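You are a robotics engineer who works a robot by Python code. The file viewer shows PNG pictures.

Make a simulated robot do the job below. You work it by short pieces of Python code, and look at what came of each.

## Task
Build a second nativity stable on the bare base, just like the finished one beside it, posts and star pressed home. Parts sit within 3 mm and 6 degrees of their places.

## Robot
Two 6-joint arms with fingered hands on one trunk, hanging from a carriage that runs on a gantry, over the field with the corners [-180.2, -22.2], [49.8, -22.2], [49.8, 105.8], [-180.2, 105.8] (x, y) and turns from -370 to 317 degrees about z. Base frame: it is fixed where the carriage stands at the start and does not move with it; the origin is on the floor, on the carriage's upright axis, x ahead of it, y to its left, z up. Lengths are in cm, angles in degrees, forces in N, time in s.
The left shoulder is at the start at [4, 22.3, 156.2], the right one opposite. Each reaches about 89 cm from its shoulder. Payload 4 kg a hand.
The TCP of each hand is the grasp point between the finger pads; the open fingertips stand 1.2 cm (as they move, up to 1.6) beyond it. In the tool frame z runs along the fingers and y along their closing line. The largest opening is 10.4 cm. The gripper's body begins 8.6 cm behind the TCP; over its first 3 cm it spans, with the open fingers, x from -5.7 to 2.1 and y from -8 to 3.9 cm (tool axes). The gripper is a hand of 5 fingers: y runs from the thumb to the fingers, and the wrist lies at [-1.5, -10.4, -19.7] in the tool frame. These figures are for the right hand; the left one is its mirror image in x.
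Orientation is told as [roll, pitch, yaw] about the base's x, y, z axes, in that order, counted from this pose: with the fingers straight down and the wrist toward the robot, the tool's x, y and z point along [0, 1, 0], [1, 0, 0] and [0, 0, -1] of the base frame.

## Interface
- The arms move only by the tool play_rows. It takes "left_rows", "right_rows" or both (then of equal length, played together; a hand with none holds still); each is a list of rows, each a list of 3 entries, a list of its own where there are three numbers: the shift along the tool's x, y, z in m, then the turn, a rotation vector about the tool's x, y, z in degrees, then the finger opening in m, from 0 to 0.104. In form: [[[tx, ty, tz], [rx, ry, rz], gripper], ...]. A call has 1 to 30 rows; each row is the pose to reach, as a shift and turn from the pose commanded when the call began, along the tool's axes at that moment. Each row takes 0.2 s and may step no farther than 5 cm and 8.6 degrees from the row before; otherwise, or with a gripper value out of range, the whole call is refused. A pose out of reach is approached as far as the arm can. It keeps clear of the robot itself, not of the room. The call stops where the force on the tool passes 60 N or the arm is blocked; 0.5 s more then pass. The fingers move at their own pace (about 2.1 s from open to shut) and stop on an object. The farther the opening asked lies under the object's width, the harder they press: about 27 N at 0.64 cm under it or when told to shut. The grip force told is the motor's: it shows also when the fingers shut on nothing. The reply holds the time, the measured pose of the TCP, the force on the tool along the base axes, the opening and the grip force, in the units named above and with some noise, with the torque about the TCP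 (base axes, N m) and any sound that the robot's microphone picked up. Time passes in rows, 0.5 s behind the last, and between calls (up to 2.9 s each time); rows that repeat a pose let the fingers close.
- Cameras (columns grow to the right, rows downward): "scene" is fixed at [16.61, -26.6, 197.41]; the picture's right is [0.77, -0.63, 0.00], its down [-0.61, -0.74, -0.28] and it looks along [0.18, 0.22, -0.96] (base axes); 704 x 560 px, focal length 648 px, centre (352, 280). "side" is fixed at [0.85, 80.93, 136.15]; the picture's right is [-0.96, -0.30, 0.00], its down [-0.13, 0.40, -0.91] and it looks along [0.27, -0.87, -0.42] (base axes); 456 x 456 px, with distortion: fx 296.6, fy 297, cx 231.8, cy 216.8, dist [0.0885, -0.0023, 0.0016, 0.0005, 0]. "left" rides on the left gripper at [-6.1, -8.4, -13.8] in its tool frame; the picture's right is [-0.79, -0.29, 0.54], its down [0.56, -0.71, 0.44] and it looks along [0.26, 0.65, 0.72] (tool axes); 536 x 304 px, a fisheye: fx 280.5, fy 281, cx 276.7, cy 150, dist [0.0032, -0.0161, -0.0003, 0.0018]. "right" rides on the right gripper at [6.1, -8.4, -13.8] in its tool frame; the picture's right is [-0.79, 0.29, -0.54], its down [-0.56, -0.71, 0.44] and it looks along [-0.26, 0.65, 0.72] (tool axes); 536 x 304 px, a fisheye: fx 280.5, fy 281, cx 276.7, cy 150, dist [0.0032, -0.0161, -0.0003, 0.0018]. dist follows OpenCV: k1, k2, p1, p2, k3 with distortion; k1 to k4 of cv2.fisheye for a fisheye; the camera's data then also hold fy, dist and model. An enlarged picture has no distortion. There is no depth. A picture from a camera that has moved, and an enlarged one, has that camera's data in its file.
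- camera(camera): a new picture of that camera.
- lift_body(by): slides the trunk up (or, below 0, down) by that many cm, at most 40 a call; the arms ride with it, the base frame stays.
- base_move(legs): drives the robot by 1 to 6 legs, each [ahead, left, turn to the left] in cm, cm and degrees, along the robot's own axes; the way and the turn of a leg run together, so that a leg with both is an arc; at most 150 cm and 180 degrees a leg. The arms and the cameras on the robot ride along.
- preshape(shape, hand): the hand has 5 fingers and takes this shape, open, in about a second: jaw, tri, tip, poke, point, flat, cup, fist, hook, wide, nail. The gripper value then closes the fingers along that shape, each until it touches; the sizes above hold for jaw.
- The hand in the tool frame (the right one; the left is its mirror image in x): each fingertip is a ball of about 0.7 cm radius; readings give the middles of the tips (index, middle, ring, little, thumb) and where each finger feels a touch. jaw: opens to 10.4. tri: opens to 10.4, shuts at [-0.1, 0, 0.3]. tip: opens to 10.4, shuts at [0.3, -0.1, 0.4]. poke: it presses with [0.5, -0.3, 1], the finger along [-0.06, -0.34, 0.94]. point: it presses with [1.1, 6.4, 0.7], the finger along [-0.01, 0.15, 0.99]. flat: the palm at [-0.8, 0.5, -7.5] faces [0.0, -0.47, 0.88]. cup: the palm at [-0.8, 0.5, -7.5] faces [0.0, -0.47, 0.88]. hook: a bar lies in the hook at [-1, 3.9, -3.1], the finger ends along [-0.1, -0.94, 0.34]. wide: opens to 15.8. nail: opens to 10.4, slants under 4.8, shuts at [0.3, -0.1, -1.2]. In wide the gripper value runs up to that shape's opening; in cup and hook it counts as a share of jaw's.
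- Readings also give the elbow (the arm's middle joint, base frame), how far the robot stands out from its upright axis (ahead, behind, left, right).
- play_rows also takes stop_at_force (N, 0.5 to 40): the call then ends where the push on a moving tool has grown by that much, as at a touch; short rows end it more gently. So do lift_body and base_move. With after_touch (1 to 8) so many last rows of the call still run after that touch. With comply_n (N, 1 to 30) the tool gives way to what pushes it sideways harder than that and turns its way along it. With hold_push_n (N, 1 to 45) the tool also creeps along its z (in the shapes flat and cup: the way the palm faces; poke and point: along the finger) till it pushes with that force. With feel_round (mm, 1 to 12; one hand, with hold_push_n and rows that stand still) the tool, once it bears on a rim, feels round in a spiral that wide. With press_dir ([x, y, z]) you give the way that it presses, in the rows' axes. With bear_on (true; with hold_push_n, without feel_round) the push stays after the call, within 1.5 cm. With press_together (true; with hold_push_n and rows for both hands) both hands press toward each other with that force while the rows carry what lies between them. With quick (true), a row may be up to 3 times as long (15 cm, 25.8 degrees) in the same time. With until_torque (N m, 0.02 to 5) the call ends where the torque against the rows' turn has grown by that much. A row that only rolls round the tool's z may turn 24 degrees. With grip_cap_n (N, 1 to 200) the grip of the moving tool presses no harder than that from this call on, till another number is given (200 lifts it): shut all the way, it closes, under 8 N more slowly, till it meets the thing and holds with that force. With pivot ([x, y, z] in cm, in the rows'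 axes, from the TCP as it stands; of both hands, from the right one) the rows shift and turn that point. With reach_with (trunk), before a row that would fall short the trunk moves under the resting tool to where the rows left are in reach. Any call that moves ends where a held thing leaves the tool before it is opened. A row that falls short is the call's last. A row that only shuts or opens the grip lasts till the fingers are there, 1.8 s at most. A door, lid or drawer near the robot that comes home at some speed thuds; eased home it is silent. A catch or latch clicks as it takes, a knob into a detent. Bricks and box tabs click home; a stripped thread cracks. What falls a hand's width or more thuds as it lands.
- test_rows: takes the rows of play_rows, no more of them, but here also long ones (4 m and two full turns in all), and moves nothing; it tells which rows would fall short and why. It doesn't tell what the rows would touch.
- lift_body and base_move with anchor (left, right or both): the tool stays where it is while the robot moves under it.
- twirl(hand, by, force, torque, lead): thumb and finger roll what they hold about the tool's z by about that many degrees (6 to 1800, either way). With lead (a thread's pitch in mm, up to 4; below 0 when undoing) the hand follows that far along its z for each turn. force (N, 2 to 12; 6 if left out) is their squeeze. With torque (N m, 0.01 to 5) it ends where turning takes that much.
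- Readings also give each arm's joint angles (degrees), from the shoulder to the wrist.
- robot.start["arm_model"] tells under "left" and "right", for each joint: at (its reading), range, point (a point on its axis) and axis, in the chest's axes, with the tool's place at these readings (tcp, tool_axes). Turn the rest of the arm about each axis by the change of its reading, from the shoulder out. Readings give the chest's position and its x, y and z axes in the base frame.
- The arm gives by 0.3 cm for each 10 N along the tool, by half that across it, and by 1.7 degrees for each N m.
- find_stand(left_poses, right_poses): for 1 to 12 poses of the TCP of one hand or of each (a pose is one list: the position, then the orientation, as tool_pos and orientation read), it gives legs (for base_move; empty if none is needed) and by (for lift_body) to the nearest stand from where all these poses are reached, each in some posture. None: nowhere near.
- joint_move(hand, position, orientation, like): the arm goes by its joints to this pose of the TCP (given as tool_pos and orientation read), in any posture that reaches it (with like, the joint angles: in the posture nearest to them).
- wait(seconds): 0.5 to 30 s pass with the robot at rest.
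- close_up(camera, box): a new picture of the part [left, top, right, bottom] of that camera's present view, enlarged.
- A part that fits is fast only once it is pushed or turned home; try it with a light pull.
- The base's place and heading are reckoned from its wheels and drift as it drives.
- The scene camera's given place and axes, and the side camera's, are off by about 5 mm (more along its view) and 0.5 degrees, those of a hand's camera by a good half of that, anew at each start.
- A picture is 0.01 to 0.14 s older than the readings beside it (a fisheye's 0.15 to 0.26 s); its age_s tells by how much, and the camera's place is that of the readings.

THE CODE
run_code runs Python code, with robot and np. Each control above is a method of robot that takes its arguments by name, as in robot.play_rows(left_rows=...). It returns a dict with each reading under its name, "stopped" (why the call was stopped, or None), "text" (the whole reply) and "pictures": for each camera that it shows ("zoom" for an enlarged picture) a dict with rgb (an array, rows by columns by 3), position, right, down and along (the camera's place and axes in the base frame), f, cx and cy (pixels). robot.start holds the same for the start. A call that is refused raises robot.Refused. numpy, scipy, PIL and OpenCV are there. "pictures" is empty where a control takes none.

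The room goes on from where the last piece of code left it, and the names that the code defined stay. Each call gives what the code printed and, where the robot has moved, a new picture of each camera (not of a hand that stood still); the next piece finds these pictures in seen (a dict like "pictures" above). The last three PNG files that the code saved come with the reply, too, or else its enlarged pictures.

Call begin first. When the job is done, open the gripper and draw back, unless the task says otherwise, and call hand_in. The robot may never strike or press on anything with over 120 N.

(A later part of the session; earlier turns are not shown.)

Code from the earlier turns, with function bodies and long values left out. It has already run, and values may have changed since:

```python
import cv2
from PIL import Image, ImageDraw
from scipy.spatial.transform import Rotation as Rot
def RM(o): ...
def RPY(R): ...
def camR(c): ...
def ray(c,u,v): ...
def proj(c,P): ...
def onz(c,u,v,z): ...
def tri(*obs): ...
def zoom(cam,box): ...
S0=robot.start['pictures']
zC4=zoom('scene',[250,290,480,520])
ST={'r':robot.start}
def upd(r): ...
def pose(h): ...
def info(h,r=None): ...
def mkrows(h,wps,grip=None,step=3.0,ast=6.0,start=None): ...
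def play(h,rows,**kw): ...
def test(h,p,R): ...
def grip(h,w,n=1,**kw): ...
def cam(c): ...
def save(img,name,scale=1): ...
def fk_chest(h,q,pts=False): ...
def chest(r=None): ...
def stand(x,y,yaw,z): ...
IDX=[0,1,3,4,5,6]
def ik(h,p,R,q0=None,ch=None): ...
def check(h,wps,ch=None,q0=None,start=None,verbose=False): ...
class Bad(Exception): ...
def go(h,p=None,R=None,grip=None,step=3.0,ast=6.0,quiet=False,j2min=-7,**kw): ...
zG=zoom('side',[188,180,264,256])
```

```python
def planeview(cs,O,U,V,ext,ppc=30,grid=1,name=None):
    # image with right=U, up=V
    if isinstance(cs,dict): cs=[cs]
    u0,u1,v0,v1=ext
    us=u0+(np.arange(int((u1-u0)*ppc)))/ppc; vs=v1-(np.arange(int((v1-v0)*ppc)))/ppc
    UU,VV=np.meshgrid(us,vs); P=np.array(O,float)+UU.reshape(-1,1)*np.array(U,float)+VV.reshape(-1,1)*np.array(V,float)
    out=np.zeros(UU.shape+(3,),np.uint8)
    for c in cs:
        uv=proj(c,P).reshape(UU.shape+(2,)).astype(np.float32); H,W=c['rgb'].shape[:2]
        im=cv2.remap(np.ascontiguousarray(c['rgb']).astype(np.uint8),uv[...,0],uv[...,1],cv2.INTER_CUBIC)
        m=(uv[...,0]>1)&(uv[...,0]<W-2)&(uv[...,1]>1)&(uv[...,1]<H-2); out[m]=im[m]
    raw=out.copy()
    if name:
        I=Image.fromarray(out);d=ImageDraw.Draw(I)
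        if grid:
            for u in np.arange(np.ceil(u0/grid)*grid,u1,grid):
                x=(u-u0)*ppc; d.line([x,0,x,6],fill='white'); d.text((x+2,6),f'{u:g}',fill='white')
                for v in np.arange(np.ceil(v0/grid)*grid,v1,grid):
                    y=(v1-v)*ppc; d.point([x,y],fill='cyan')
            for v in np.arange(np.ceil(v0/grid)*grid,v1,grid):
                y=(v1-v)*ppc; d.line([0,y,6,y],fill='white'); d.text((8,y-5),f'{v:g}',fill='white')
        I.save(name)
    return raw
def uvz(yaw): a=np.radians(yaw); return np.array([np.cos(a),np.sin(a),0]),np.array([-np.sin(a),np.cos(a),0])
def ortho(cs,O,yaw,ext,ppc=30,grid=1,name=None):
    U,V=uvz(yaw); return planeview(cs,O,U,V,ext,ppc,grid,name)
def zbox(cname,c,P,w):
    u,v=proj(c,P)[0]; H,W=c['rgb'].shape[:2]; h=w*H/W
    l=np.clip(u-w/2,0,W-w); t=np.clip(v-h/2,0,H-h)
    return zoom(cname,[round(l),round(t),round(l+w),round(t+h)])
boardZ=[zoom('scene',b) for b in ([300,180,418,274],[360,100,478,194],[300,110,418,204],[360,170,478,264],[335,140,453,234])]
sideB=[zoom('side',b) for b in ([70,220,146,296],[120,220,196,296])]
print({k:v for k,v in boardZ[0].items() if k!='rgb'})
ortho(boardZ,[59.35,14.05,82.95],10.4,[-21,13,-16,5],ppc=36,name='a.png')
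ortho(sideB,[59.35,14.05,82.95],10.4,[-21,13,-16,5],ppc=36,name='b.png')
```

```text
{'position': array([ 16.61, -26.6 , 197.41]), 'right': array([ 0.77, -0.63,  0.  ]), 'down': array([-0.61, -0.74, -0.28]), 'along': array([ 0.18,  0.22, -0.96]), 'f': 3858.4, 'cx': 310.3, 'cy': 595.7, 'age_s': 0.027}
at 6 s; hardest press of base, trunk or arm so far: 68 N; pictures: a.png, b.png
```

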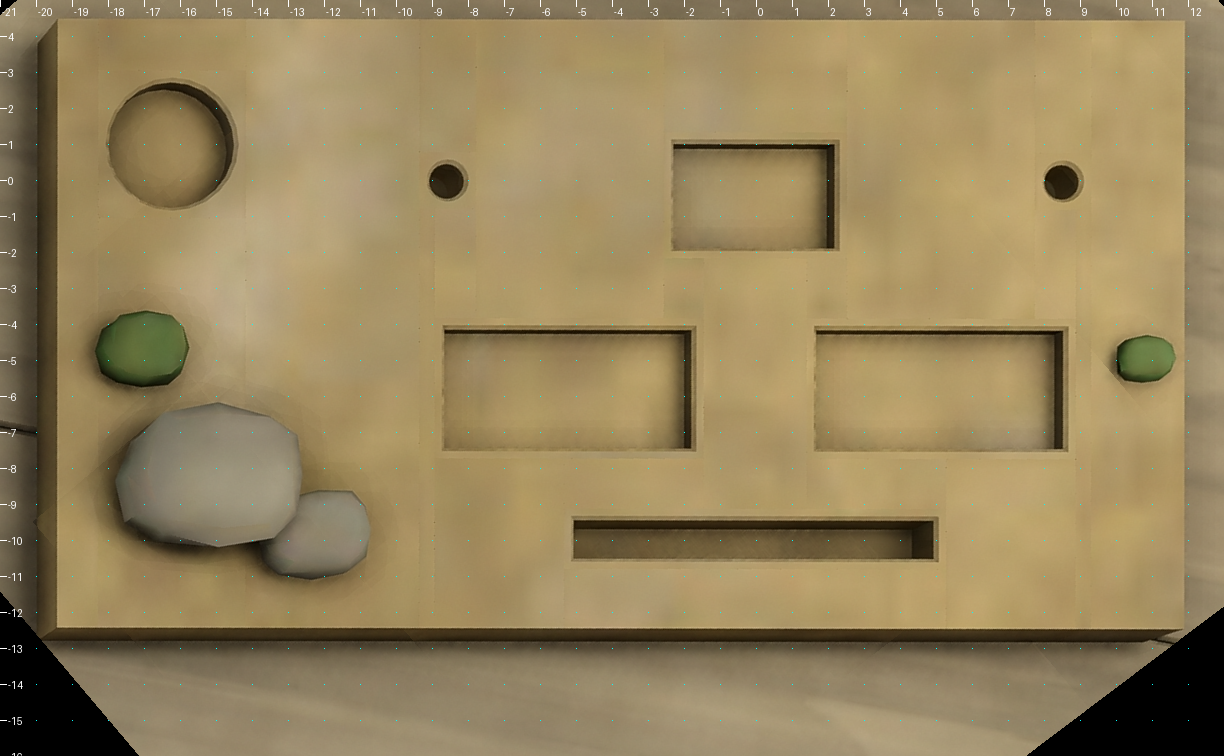

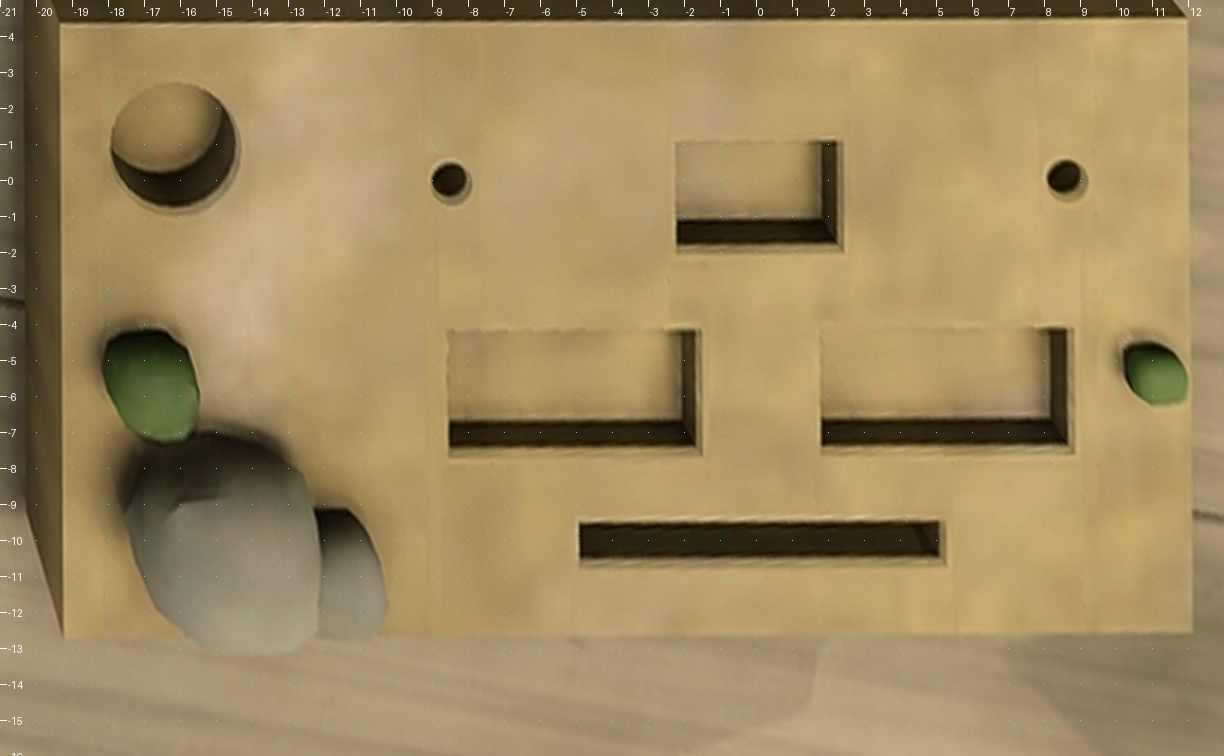

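```python
sc=cam('scene'); sd=cam('side')
rackZ=[zbox('scene',sc,P,118) for P in ([12,-22,88],[24,-21,88],[34,-20,88],[42,-19,86])]
rackS=[zbox('side',sd,P,76) for P in ([12,-22,88],[40,-20,88],[28,-22,88])]
print('wall TL',tri((zC4,577,150),(zG,137,82)))
print('wall TR',tri((zC4,355,328),(zG,414,110)))
ortho(rackZ,[0,0,82.6],0,[3,50,-28,-12],ppc=28,name='a.png')
planeview(rackS,[0,-22.8,0],[-1,0,0],[0,0,1],[-46,-3,79,97],ppc=30,name='b.png')
ortho(rackZ,[0,0,93],0,[3,50,-28,-12],ppc=28,name='c.png')
```

```text
wall TL (array([ 41.65, -22.98,  94.28]), array([0.17, 0.17]))
wall TR (array([ 22.83, -22.57,  94.66]), array([0.06, 0.06]))
at 6 s; hardest press of base, trunk or arm so far: 68 N; pictures: a.png, b.png, c.png
```

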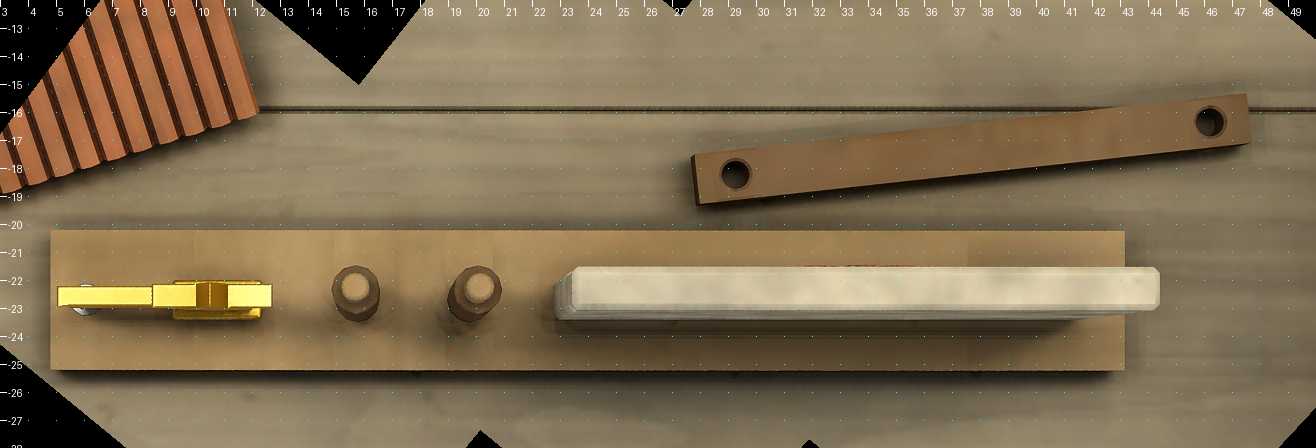

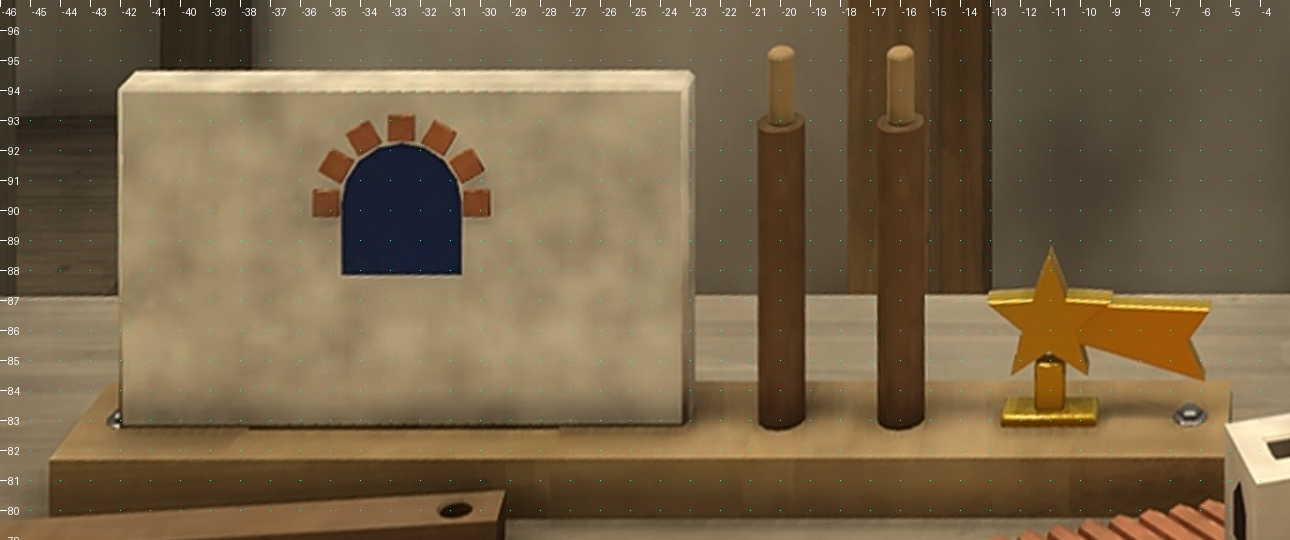

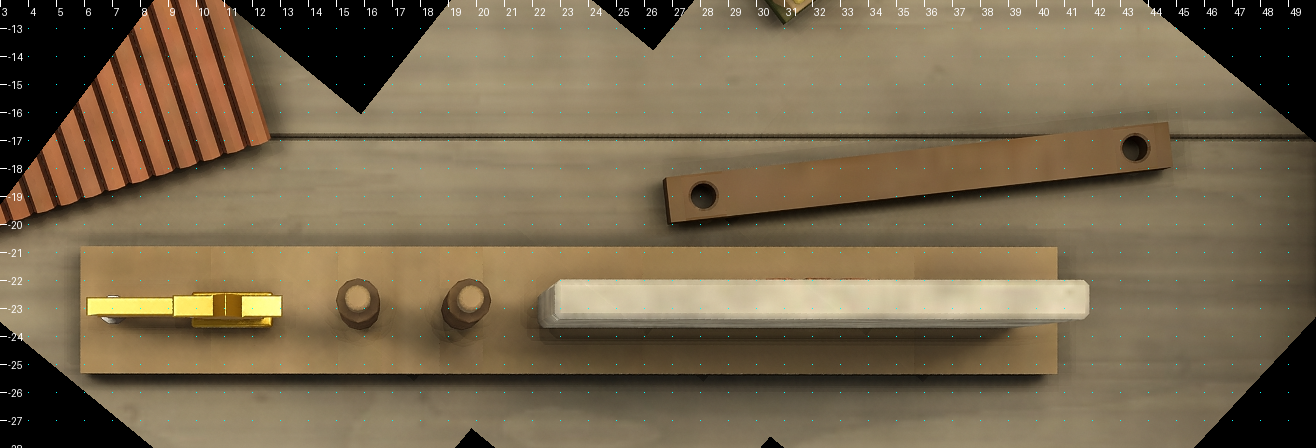

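```python
figZ=[zbox('scene',sc,P,118) for P in ([16,15,82],[26,5,82],[34,-9,82])]
figS=[zbox('side',sd,P,76) for P in ([16,15,82],[28,0,82])]
roofZ=[zbox('scene',sc,P,118) for P in ([4,0,83],[8,-12,83],[2,-12,83],[3,-7,86])]
roofS=[zbox('side',sd,[3,-7,85],76)]
palmZ=zbox('scene',sc,[82.7,1.3,89],118); palmS=zbox('side',sd,[82.7,1.3,89],76)
ortho(figZ,[0,0,81.7],0,[11,39,-13,21],ppc=28,name='a.png')
ortho(roofZ,[2.75,-7.39,82.4],17,[-10,10,-14,14],ppc=34,name='b.png')
save(np.hstack([palmZ['rgb'][:456],palmS['rgb']]),'c.png')
```

```text
at 6 s; hardest press of base, trunk or arm so far: 68 N; pictures: a.png, b.png, c.png
```

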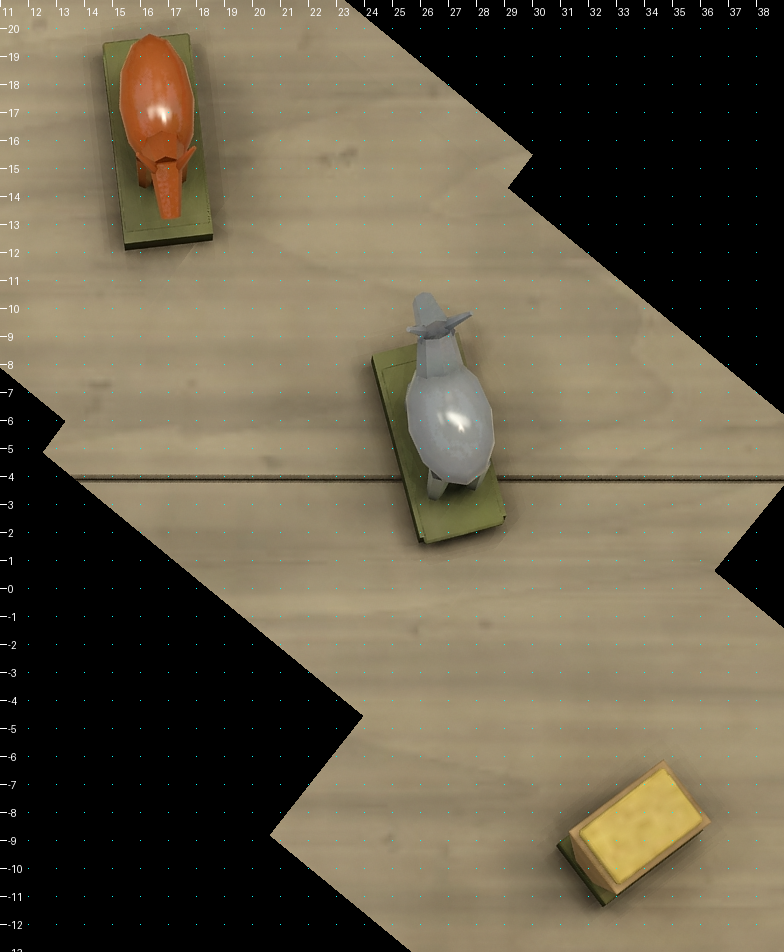

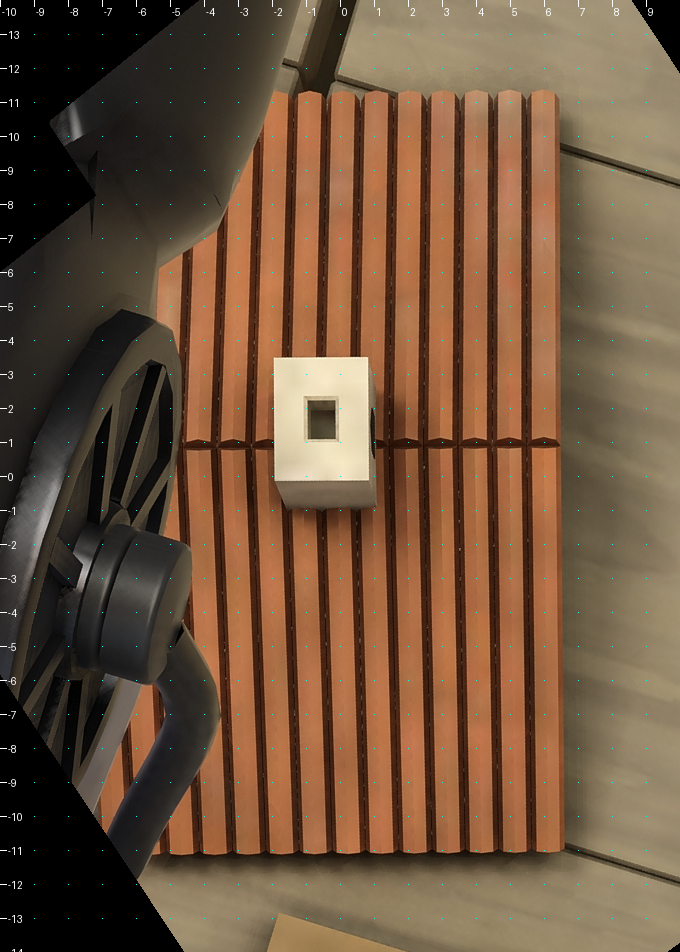

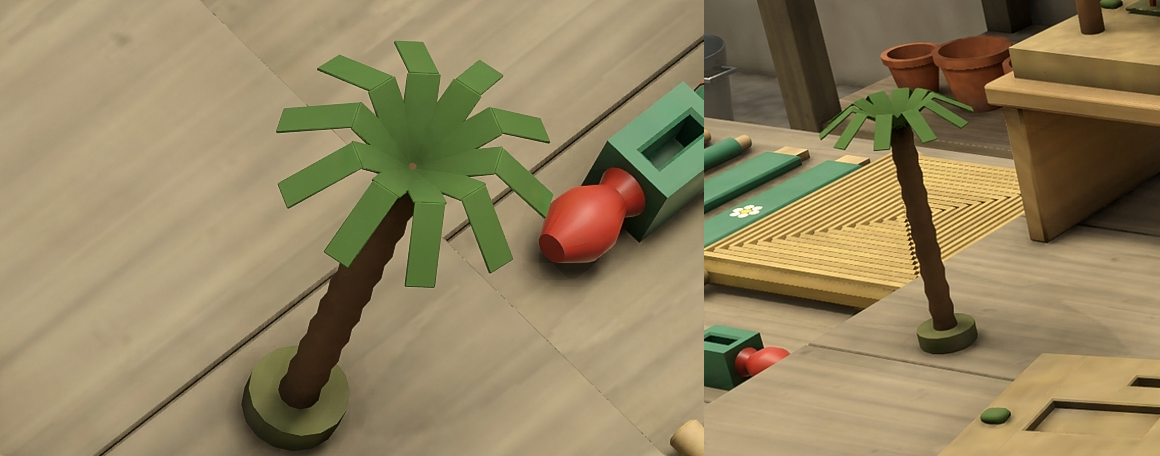

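```python
poses={'wallP':([32,-22.75,93],-90),'wallD':([61,4.3,93],-79.6),'postP':([15.7,-22.75,91],-90),'postD1':([50.9,12.5,91],-79.6),'postD2':([67.8,15.6,91],-79.6),
'beamP':([37.9,-17.2,82],-83.7),'beamD':([59.3,14,97],-79.6),'mangP':([33.6,-9,83],-52),'mangD':([59.4,13.6,84],-79.6),
'donkP':([26.7,5,84.5],14),'donkD':([55.3,7.4,86],-79.6),'oxP':([16.6,16,84.5],6),'oxD':([65.4,9.3,86],-79.6),
'roofP':([2.75,-7.4,89],-163),'roofD':([60.2,9,104],-79.6),'starP':([10.7,-22.75,86.5],-90),'starD':([60.2,9,109],-79.6)}
def segd(a,b,c,d):
    s=np.linspace(0,1,15)[:,None]; A=a+(b-a)*s; t=np.clip(((A-c)@(d-c))/((d-c)@(d-c)),0,1)[:,None]
    return np.linalg.norm(A-(c+(d-c)*t),axis=1).min()
def armpts(h,q,ch):
    a,A,P=fk_chest(h,q,True); c,C=ch; return P@C.T+c, C@a+c
def clear(h,q,ch,camp,T):
    P,a=armpts(h,q,ch); return min(segd(P[1],P[3],camp,T),segd(P[3],P[5],camp,T),segd(P[5],P[6],camp,T))
qn=np.array([20,20,0,80,15,-60,0.])
def evalstand(x,y,hd,z,keys=None,h='left'):
    ch=stand(x,y,hd,z)
    for k,(p,yw) in poses.items():
        if keys and k not in keys: continue
        o=[0,0,yw] if np.isscalar(yw) else yw
        q,e=ik(h,p,o,qn,ch)
        print(f'{k:7s}',q[IDX].round(0),'e%.1f'%e,'side %.0f scene %.0f'%(clear(h,q,ch,S0['side']['position'],np.array(p,float)),clear(h,q,ch,S0['scene']['position'],np.array(p,float))))
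for s in [(-5,35,-70,152),(0,40,-90,152),(-10,25,-50,152)]:
    print(s); evalstand(*s)
```

```text
(-5, 35, -70, 152)
wallP   [ 49.  -7.  12.  11. -25. -24.] e0.4 side 12 scene 9
wallD   [ 17.  30.  56.  51. -45. -37.] e0.0 side 13 scene 12
postP   [ 44. -20.   5. -31. -16.  17.] e0.1 side 12 scene 8
postD1  [-10.  30.  86.  41. -40. -18.] e0.0 side 11 scene 13
postD2  [ 18.  40.  37.  77. -45. -64.] e0.0 side 13 scene 13
beamP   [ 40.  -2.  13.  25. -14. -35.] e4.5 side 11 scene 13
beamD   [ -9.  44.  85.  57. -41. -20.] e0.0 side 13 scene 13
mangP   [ 21.  -7.  30. -50. -22.  61.] e0.0 side 10 scene 9
mangD   [ 12.  31.  44.  71. -36. -59.] e0.0 side 12 scene 13
donkP   [  4. -18.  52. -61. -69. 115.] e0.0 side 14 scene 7
donkD   [ 10.  25.  56.  51. -37. -40.] e0.0 side 12 scene 12
oxP     [-20. -23.  67. -75. -55. 116.] e3.0 side 10 scene 8
oxD     [ 30.  31.  21.  72. -36. -72.] e1.9 side 12 scene 13
roofP   [ 21. -23.  48.  20. -70. -91.] e1.5 side 15 scene 8
roofD   [ -3.  46.  90.  54. -51. -13.] e0.0 side 13 scene 13
starP   [ 38. -20.   2. -74.  -8.  59.] e3.1 side 11 scene 11
starD   [ -5.  54.  97.  56. -52.  -5.] e0.0 side 14 scene 13
(0, 40, -90, 152)
wallP   [ 30.   5.  45.   8. -39.  -6.] e0.0 side 12 scene 9
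wallD   [-16.  45.  75.  51. -28.  -2.] e0.0 side 13 scene 12
postP   [ 31. -10.  35. -21. -30.  17.] e0.0 side 12 scene 8
postD1  [-35.  38.  92.  18. -22.  28.] e0.0 side 12 scene 13
postD2  [-27.  55.  66. 100. -18. -42.] e0.0 side 13 scene 13
beamP   [ 36.   9.  13.  23. -11. -18.] e1.6 side 11 scene 10
beamD   [-48.  59.  89.  11.  -7.  55.] e0.0 side 13 scene 13
mangP   [ 11.   1.  45. -41. -33.  68.] e0.0 side 10 scene 9
mangD   [-20.  39.  65.  68. -17. -26.] e0.0 side 12 scene 13
donkP   [  2. -12.  58. -49. -79. 123.] e0.0 side 13 scene 7
donkD   [-16.  34.  71.  42. -22.  -4.] e0.0 side 12 scene 12
oxP     [-16. -23.  68. -64. -70. 124.] e1.8 side 12 scene 8
oxD     [ -5.  43.  48.  87. -26. -48.] e0.0 side 12 scene 13
roofP   [ 17. -16.  61.  21. -66. -77.] e0.0 side 15 scene 6
roofD   [-54.  77.  86. -24.  -2. 109.] e1.2 side 13 scene 12
starP   [ 40. -10.   2. -70. -11.  71.] e1.6 side 11 scene 9
starD   [-52.  83.  80. -35.   7. 126.] e5.1 side 12 scene 10
(-10, 25, -50, 152)
wallP   [ 48. -17.  13.  14. -29. -41.] e0.7 side 12 scene 9
wallD   [ 46.  18.  19.  51. -45. -70.] e1.0 side 12 scene 12
postP   [ 47. -23.   2.  30. -20. -54.] e4.1 side 12 scene 10
postD1  [  8.  22.  72.  48. -53. -47.] e0.0 side 11 scene 13
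postD2  [ 41.  28.  20.  62. -46. -80.] e3.8 side 12 scene 13
beamP   [ 40. -10.  14.  28. -18. -54.] e5.3 side 11 scene 13
beamD   [ 19.  29.  64.  56. -60. -51.] e0.0 side 12 scene 13
mangP   [ 21. -13.  30. -40. -18.  34.] e0.0 side 10 scene 9
mangD   [ 35.  22.  20.  65. -40. -83.] e2.7 side 11 scene 13
donkP   [ -1. -21.  55. -70. -57. 103.] e0.0 side 14 scene 7
donkD   [ 38.  17.  19.  58. -40. -77.] e0.5 side 12 scene 12
oxP     [-28. -23.  74. -81. -42. 104.] e1.0 side 12 scene 10
oxD     [ 40.  21.  19.  58. -37. -78.] e5.9 side 12 scene 14
roofP   [  20.  -23.   43.   26.  -80. -110.] e5.6 side 16 scene 12
roofD   [ 24.  28.  71.  49. -68. -42.] e0.0 side 10 scene 13
starP   [  40.  -23.    2.  143.    7. -172.] e2.7 side 10 scene 9
starD   [ 24.  30.  79.  50. -74. -36.] e0.0 side 7 scene 13
at 6 s; hardest press of base, trunk or arm so far: 68 N; pictures: none, as the robot has not moved
```

```python
for p in ([50,30,128],[52,35,130],[55,40,130]): print(p,ik('left',p,[0,0,0]))
Q,e=check('right',[([45,-45,122],[0,0,0]),([45,-55,135],[0,-20,0]),([50,-60,145],[0,-45,0])],verbose=True)
P,a=armpts('right',Q[-1],chest());print(P,a)
Q,e=check('right',[([45,-45,122],[0,0,0]),([45,-60,132],[-25,0,0]),([52,-55,140],[-45,0,0])],verbose=True)
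P,a=armpts('right',Q[-1],chest());print(P,a)
for q in ([0,85,0,100,0,-30,0],[0,85,0,110,30,-40,0],[20,80,0,110,45,-50,0]):
    a,A,P=fk_chest('right',q,True); print(q,a+chest()[0],RPY(A),(P+chest()[0])[[3,5,6]].round(0).tolist())
```

```text
[50, 30, 128] (array([  18.81,    8.62,    0.  ,  123.52,    8.46, -104.98,    4.91]), 5.468698386728959e-12)
[52, 35, 130] (array([  21.76,   21.73,    0.  ,  119.59,   21.43, -102.36,   10.78]), 3.812989274706852e-14)
[55, 40, 130] (array([ 24.88,  29.4 ,   0.  , 110.21,  28.82, -95.58,   9.81]), 3.3286431521086036e-14)
[[  2.  21.   0. 106.  18. -70.   6.]
 [ -0.  31.   0. 112.  25. -72.  11.]
 [ -4.  43.   0. 117.  33. -70.  19.]
 [-14.  64.   0. 121.  42. -58.  33.]
 [-21.  80.   0. 119.  41. -46.  45.]
 [-13.  82.   0. 116.  48. -48.  39.]
 [ -5.  85.   0. 108.  66. -48.  25.]
 [ -2.  89.   0. 100.  84. -38.   9.]
 [-12. 101.   0.  80. 164. -26. -62.]
 [ -5.  97.   0.  78. 164. -26. -66.]] [0.  0.  0.  0.  2.6 5.6 8.1 8.8 8.4 7.8]
[[  3.96 -15.23 156.2 ]
 [  3.96 -22.3  156.2 ]
 [  4.07 -32.55 157.44]
 [  7.34 -56.46 160.08]
 [ 16.38 -61.46 159.88]
 [ 36.02 -68.24 152.87]
 [ 41.26 -67.12 151.59]] [ 55.86 -62.24 144.44]
[[  2.  21.   0. 106.  18. -70.   6.]
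 [ -0.  31.   0. 112.  25. -72.  11.]
 [ -4.  43.   0. 117.  33. -70.  19.]
 [-14.  64.   0. 121.  42. -58.  33.]
 [-21.  80.   0. 120.  41. -50.  42.]
 [-17.  80.   0. 118.  41. -57.  36.]
 [-12.  80.   0. 116.  41. -62.  30.]
 [ -9.  80.   0. 112.  40. -66.  24.]
 [-18.  96.   0. 118.  33. -60.  41.]
 [-29. 120.   0. 117.  32. -58.  60.]] [0.  0.  0.  0.  0.4 1.3 1.9 2.4 0.  0. ]
[[  3.96 -15.23 156.2 ]
 [  3.96 -22.3  156.2 ]
 [  6.46 -31.27 160.66]
 [ 14.94 -52.2  169.57]
 [ 23.34 -50.58 163.78]
 [ 41.56 -42.11 155.01]
 [ 44.87 -45.22 151.9 ]] [ 52. -55. 140.]
[0, 85, 0, 100, 0, -30, 0] [ 57.44 -65.43 157.21] [-85.81  -2.73  32.91] [[7.0, -57.0, 153.0], [38.0, -55.0, 160.0], [43.0, -57.0, 159.0]]
[0, 85, 0, 110, 30, -40, 0] [ 56.59 -59.44 148.62] [-56.32  -9.04  30.73] [[7.0, -57.0, 153.0], [38.0, -52.0, 159.0], [43.0, -54.0, 157.0]]
[20, 80, 0, 110, 45, -50, 0] [ 56.33 -58.6  157.46] [-43.64 -24.36  23.57] [[9.0, -56.0, 152.0], [37.0, -53.0, 167.0], [42.0, -54.0, 166.0]]
at 6 s; hardest press of base, trunk or arm so far: 68 N; pictures: none, as the robot has not moved
```

```python
def jgo(h,qt,dq=5,dry=False):
    q0=np.array(ST['r'][h+'_joint angles'],float); qt=np.array(qt,float); c,C=chest()
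    n=int(np.ceil(np.abs(qt-q0).max()/dq)); W=[]
    for i in range(1,n+1):
        a,A=fk_chest(h,q0+(qt-q0)*i/n); W.append((C@a+c,C@A))
    if dry: print(np.array([w[0] for w in W]).round(0).tolist()); return
    for k in range(0,n,8):
        rows=mkrows(h,W[k:k+8],step=4,ast=7); assert len(rows)<=30
        t=robot.test_rows(**{h+'_rows':rows})['text']
        if not t.startswith('every row'): raise Bad(t)
        r=play(h,rows)
        if r['stopped']: raise Bad(r['text'])
    info(h); print(r[h+'_joint angles'])
jgo('right',[-5,78,0,118,28,-55,25],dry=True)
jgo('right',[-5,78,0,118,28,-55,25])
go('left',[52,35,130],[0,0,0])
print(ST['r']['text'])
```

```text
[[50.0, -41.0, 113.0], [50.0, -43.0, 115.0], [50.0, -46.0, 117.0], [50.0, -48.0, 119.0], [51.0, -50.0, 122.0], [51.0, -51.0, 124.0], [51.0, -53.0, 127.0], [51.0, -54.0, 129.0], [52.0, -54.0, 132.0], [52.0, -55.0, 134.0], [52.0, -55.0, 137.0], [52.0, -55.0, 139.0]]
right t 9.8 pos [52.57, -54.46, 138.82] ori [-32.3, -12.9, 10.5] F [-0.4, -0.9, -0.5] T [0.01, 0.03, 0.02] w 10.36 g 0.1 stop: None
[-7.8, 81.3, 0.0, 118.2, 27.0, -53.0, 29.2]
left t 11.4 pos [51.93, 35.29, 129.99] ori [0.2, 0.2, -0.2] F [-0.6, 0.0, -1.1] T [0.02, -0.01, -0.01] w 10.35 g 0.1 stop: None
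time: 11.4
left_tool_pos: [51.93, 35.29, 129.99]
left_orientation: [0.2, 0.2, -0.2]
left_wrist_force: [-0.6, 0.0, -1.1]
left_torque: [0.02, -0.01, -0.01]
left_width: 10.35
left_grip_force: 0.1
left_shape: jaw
left_fingertips: [[-1.07, 5.71, 0.3], [0.96, 5.92, 0.42], [3.11, 5.81, -0.03], [5.45, 5.43, -1.75], [-0.08, -5.85, 0.2]]
left_joint angles: [21.6, 22.2, 0.0, 119.6, 21.9, -102.2, 10.7]
left_elbow: [18.45, 35.25, 127.45]
right_tool_pos: [52.53, -54.31, 138.78]
right_orientation: [-32.3, -12.9, 10.6]
right_wrist_force: [0.4, 0.6, -1.0]
right_torque: [0.0, 0.03, 0.0]
right_width: 10.36
right_grip_force: 0.0
right_shape: jaw
right_fingertips: [[1.12, 5.73, 0.24], [-0.89, 5.88, 0.38], [-3.06, 5.91, 0.03], [-5.46, 5.54, -1.8], [0.06, -5.97, 0.2]]
right_joint angles: [-7.3, 80.8, 0.0, 118.2, 27.1, -53.3, 28.6]
right_elbow: [6.36, -56.19, 150.1]
left joints allow a turn about the tool's z of: [80.0, -80.0]
trunk travel left (down, up): [-73.5, 6.5]
robot x, y, heading: [-0.02, 0.27, -0.1]
stands out: [59.6, 9.4, 42.0, 63.5]
chest position: [-0.05, 0.03, 156.22]
chest axes: [[1.0, 0.0001, -0.0001], [-0.0001, 1.0, 0.0002], [0.0001, -0.0002, 1.0]]
hardest press of base, trunk or arm so far: 68 N
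stops so far: 2
at 11 s; hardest press of base, trunk or arm so far: 68 N; pictures: scene, right, left, side
```

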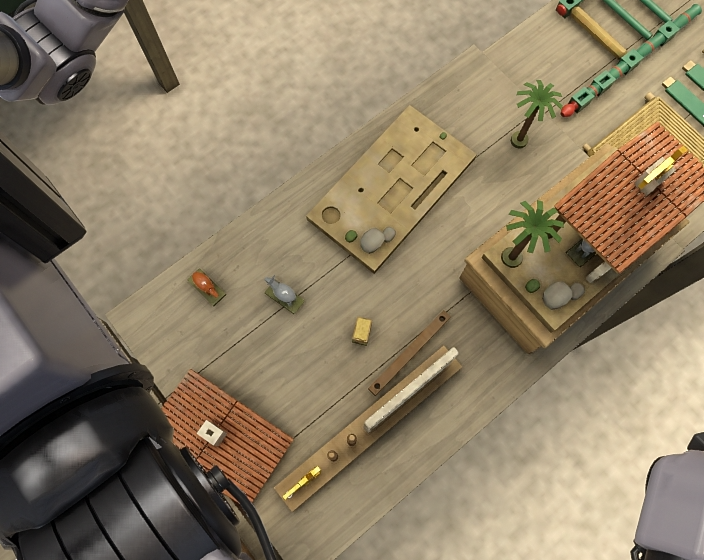

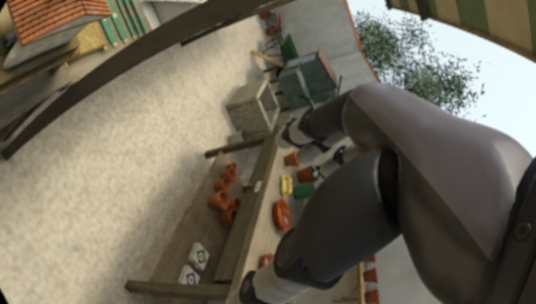

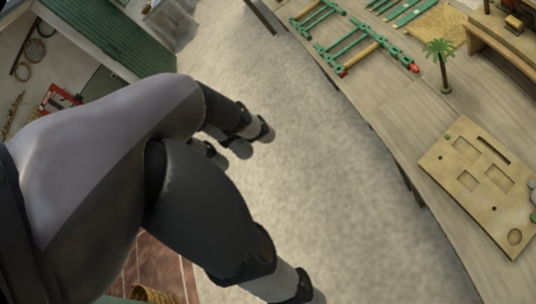

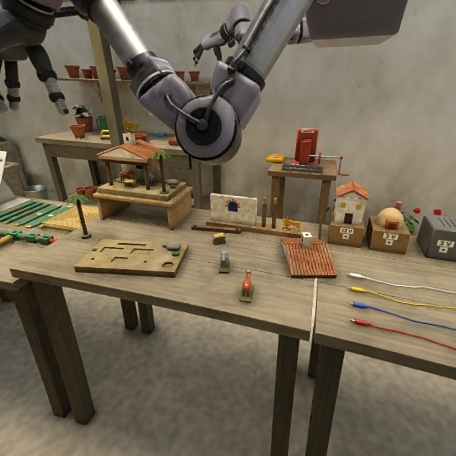

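```python
def heading(): C=chest()[1]; return np.degrees(np.arctan2(C[1,0],C[0,0]))
def drive(x=None,y=None,hd=None,**kw):
    c,C=chest(); x=c[0] if x is None else x; y=c[1] if y is None else y
    d=C.T@np.array([x-c[0],y-c[1],0]); legs=[]
    if np.hypot(d[0],d[1])>0.3: legs.append([float(d[0]),float(d[1]),0])
    if hd is not None and abs(hd-heading())>0.3: legs.append([0,0,float(hd-heading())])
    if not legs: return
    r=upd(robot.base_move(legs=legs,**kw)); print('drive',r['robot x, y, heading'],r['chest position'],round(heading(),2),r['left_tool_pos'],r['left_orientation'],r['stopped'])
    if r['stopped']: raise Bad(r['text'])
    return r
def lift(z,**kw):
    r=upd(robot.lift_body(by=float(z-chest()[0][2]),**kw)); print('lift',r['chest position'],r['left_tool_pos'],r['stopped']); return r
drive(0,15,-90)
r=drive(22,62)
print(r['text'])
```

```text
drive [0.29, 14.57, -89.8] [0.25, 14.47, 156.13] -89.62 [35.51, -37.34, 130.06] [-0.3, 0.2, -89.9] None
drive [21.79, 63.25, -88.6] [21.97, 63.66, 156.36] -88.65 [58.33, 12.6, 129.97] [-0.3, 0.1, -88.9] None
time: 19.6
left_tool_pos: [58.33, 12.6, 129.97]
left_orientation: [-0.3, 0.1, -88.9]
left_wrist_force: [-0.4, 0.6, -1.4]
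left_torque: [0.01, -0.02, -0.02]
left_width: 10.35
left_grip_force: 0.0
left_shape: jaw
left_fingertips: [[-1.07, 5.71, 0.3], [0.96, 5.92, 0.42], [3.11, 5.81, -0.03], [5.45, 5.43, -1.75], [-0.08, -5.85, 0.2]]
left_joint angles: [21.6, 22.6, 0.0, 119.5, 22.6, -102.0, 11.1]
left_elbow: [57.88, 46.09, 127.59]
right_tool_pos: [-31.13, 9.91, 138.78]
right_orientation: [-32.3, -13.0, -78.0]
right_wrist_force: [0.2, 0.1, 1.1]
right_torque: [-0.02, 0.02, -0.02]
right_width: 10.36
right_grip_force: 0.0
right_shape: jaw
right_fingertips: [[1.12, 5.73, 0.24], [-0.89, 5.88, 0.38], [-3.06, 5.91, 0.03], [-5.46, 5.54, -1.8], [0.06, -5.97, 0.2]]
right_joint angles: [-7.9, 81.5, 0.0, 118.2, 27.0, -52.8, 29.4]
right_elbow: [-34.35, 55.95, 150.8]
trunk travel left (down, up): [-73.5, 6.5]
robot x, y, heading: [21.79, 63.25, -88.6]
stands out: [59.6, 9.4, 42.2, 63.5]
chest position: [21.97, 63.66, 156.36]
chest axes: [[0.0236, -0.9997, 0.0001], [0.9997, 0.0236, -0.0001], [0.0001, 0.0001, 1.0]]
hardest press of base, trunk or arm so far: 68 N
stops so far: 2
at 20 s; hardest press of base, trunk or arm so far: 68 N; pictures: scene, right, left, side
```

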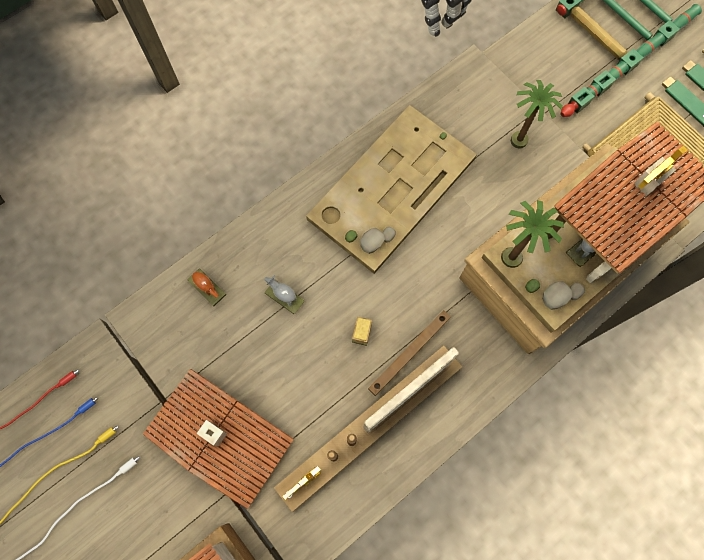

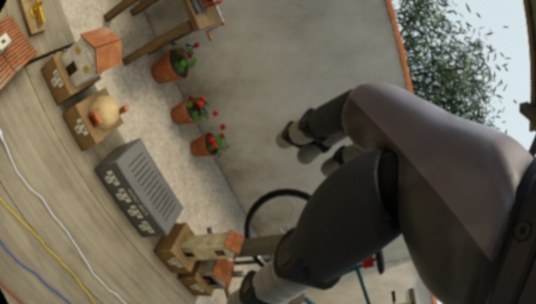

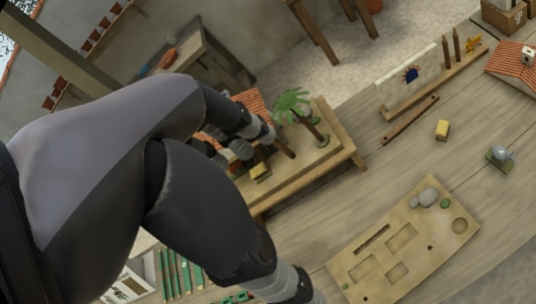

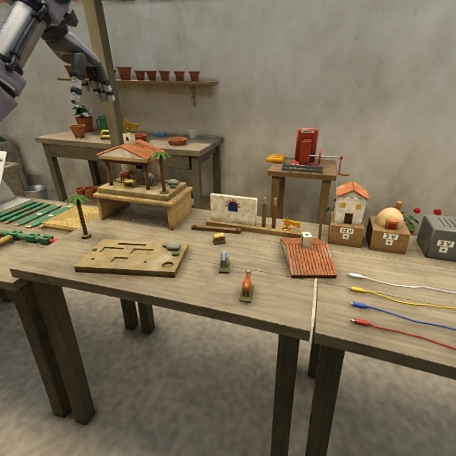

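```python
sc=cam('scene'); sd=cam('side')
REFsc=[zbox('scene',sc,[x,y,81],200) for x in (12,32,52,72) for y in (-14,10)]
REFsd=[zbox('side',sd,[x,y,81],100) for x in (12,36,62) for y in (-10,14)]
roofZ=[zbox('scene',sc,P,118) for P in ([0,0,83],[5,0,83],[8,-12,83],[0,-14,83],[3,-7,86])]
refZ=[zbox('scene',sc,P,118) for P in ([62,-22,95],[68,-18,107],[68,-28,107],[76,-22,112])]
refS=[zbox('side',sd,P,76) for P in ([72,-22,100],[72,-22,110])]
go('left',[50,8,110],[0,0,-90])
lift(150)
HC=[]
def hshot():
    L=[zoom('left',b) for b in ([268,0,536,152],[268,152,536,304],[200,0,468,152])]
    HC.append((ST['r'],L)); return L
L=hshot()
print({k:v for k,v in L[0].items() if k!='rgb'})
a=ortho(REFsc,[0,0,81],0,[5,75,-28,24],ppc=12,name='a.png',grid=5)
a=ortho(L,[0,0,81],0,[5,75,-28,24],ppc=12,name='b.png',grid=5)
a=ortho(REFsd,[0,0,81],0,[5,75,-28,24],ppc=12,name='c.png',grid=5)
```

```text
left t 21.7 pos [50.05, 8.03, 109.99] ori [0.0, 0.3, -90.0] F [0.0, 0.4, -1.3] T [-0.01, 0.03, 0.01] w 10.35 g 0.1 stop: None
lift [21.98, 63.77, 149.86] [50.02, 7.98, 103.87] None
{'position': array([ 43.84,  16.31, 117.56]), 'right': array([-0.79,  0.29, -0.54]), 'down': array([ 0.56,  0.71, -0.43]), 'along': array([ 0.26, -0.64, -0.72]), 'f': 320.6, 'cx': 10.9, 'cy': 417.7, 'age_s': 0.217}
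at 23 s; hardest press of base, trunk or arm so far: 68 N; pictures: scene, right, left, side, a.png, b.png, c.png
```

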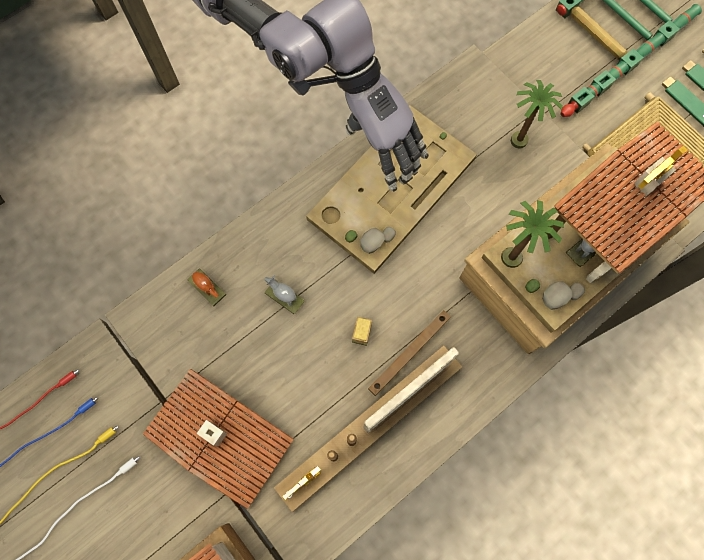

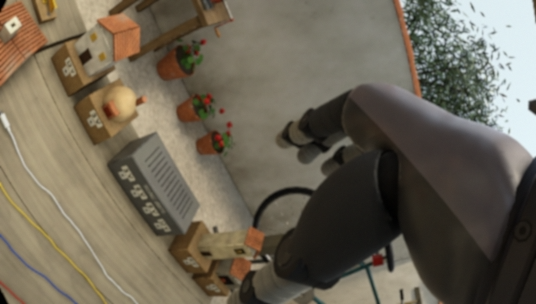

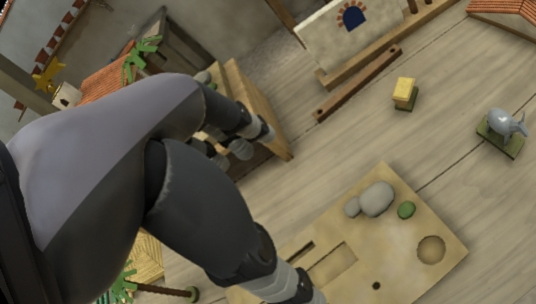

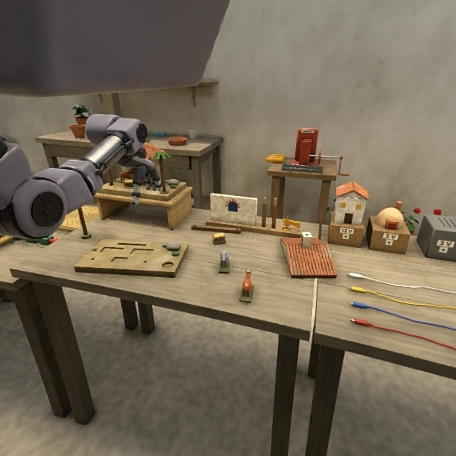

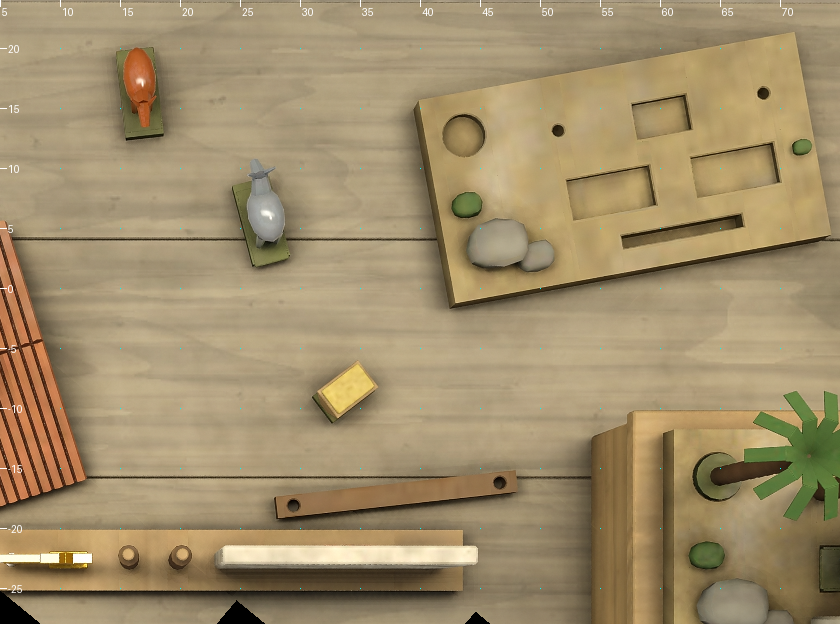

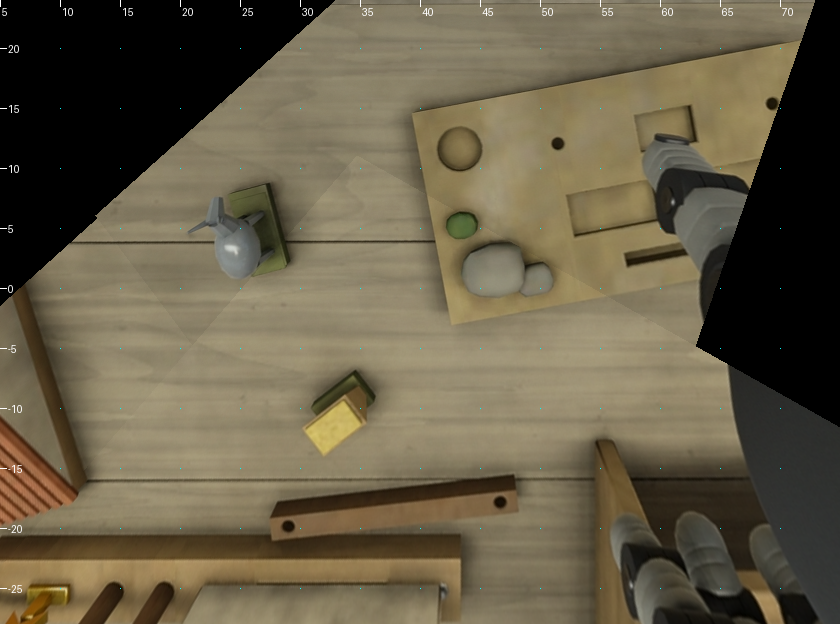

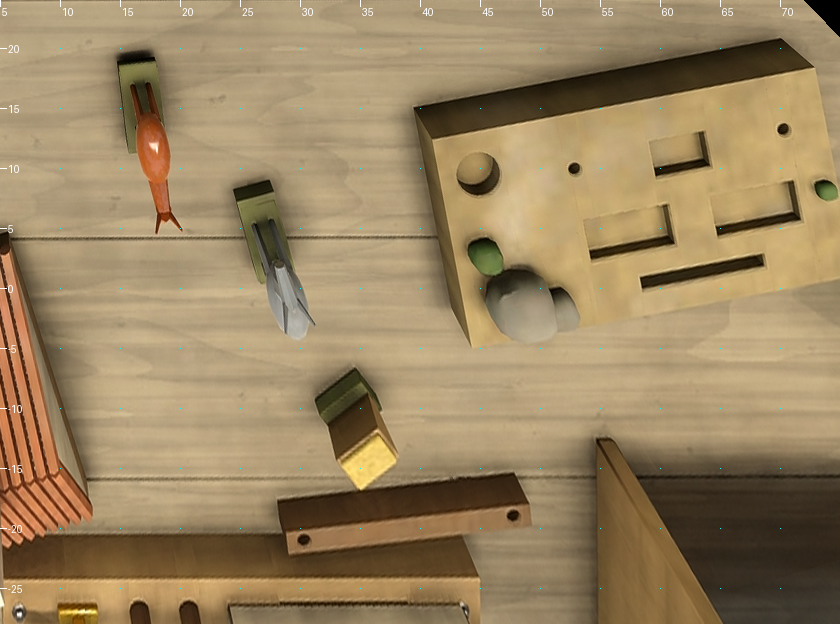

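```python
for p,o in [([56,12,96],[0,0,-90]),([55,10,98],[0,0,-130]),([48,4,98],[0,0,-50]),([50,10,98],[0,0,-20]),([46,6,98],[0,20,-90]),([46,8,98],[-20,0,-90]),([46,4,98],[15,-20,-90])]:
    try:
        go('left',p,o); upd(robot.wait(seconds=0.6)); hshot()
    except Bad as e: print('skip',p,o,str(e)[:300])
print(len(HC))
```

```text
left t 24.5 pos [55.83, 12.07, 95.82] ori [0.5, -0.1, -90.0] F [-0.8, 0.1, 0.3] T [0.01, 0.02, 0.0] w 10.35 g 0.1 stop: None
left t 27.1 pos [55.25, 9.95, 97.96] ori [-0.2, -0.3, -130.2] F [-0.4, 0.0, -0.5] T [-0.02, -0.02, -0.01] w 10.35 g 0.0 stop: None
skip [48, 4, 98] [0, 0, -50] model: err 1.7043734327262586e-10 q [[ 17.  16.   0.  80.  43. -71. -47.]
 [ 16.  13.   0.  82.  33. -67. -35.]
 [ 15.   9.   0.  83.  22. -63. -22.]
 [ 15.   4.   0.  82.  10. -60.  -9.]
 [ 16.  -0.   0.  79.  -3. -58.   5.]
 [ 18.  -4.   0.  75. -16. -57.  20.]
 [ 20.  -7.   0.  69. -27. -58.  36.
skip [50, 10, 98] [0, 0, -20] model: err 2.4815346329018117e-10 q [[ 17.  16.   0.  80.  43. -71. -47.]
 [ 14.  14.   0.  84.  35. -67. -35.]
 [ 12.  11.   0.  86.  25. -64. -22.]
 [ 11.   7.   0.  87.  14. -62. -10.]
 [ 10.   4.   0.  87.   2. -60.   3.]
 [ 10.  -0.   0.  86.  -9. -60.  16.]
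 [ 11.  -3.   0.  83. -20. -61.  29.
left t 29.7 pos [46.04, 6.11, 98.08] ori [0.0, 20.0, -90.1] F [-0.6, -0.5, 0.2] T [-0.01, 0.01, 0.0] w 10.35 g 0.1 stop: None
left t 31.9 pos [45.87, 8.13, 97.99] ori [-19.9, 0.0, -90.0] F [-0.6, -0.9, -0.3] T [0.0, 0.0, -0.02] w 10.35 g 0.0 stop: None
skip [46, 4, 98] [15, -20, -90] model: err 5.354061383731442e-11 q [[ 13.   4.   0.  84.  23. -61.   1.]
 [ 12.  -1.   0.  85.  11. -55.   0.]
 [ 11.  -5.   0.  83.  -3. -47.   1.]
 [ 10.  -8.   0.  78. -18. -37.   5.]
 [ 10. -10.   0.  71. -41. -27.  20.]]
5
at 32 s; hardest press of base, trunk or arm so far: 68 N; pictures: scene, left, side, 126_zoom.png, 127_zoom.png, 128_zoom.png
```

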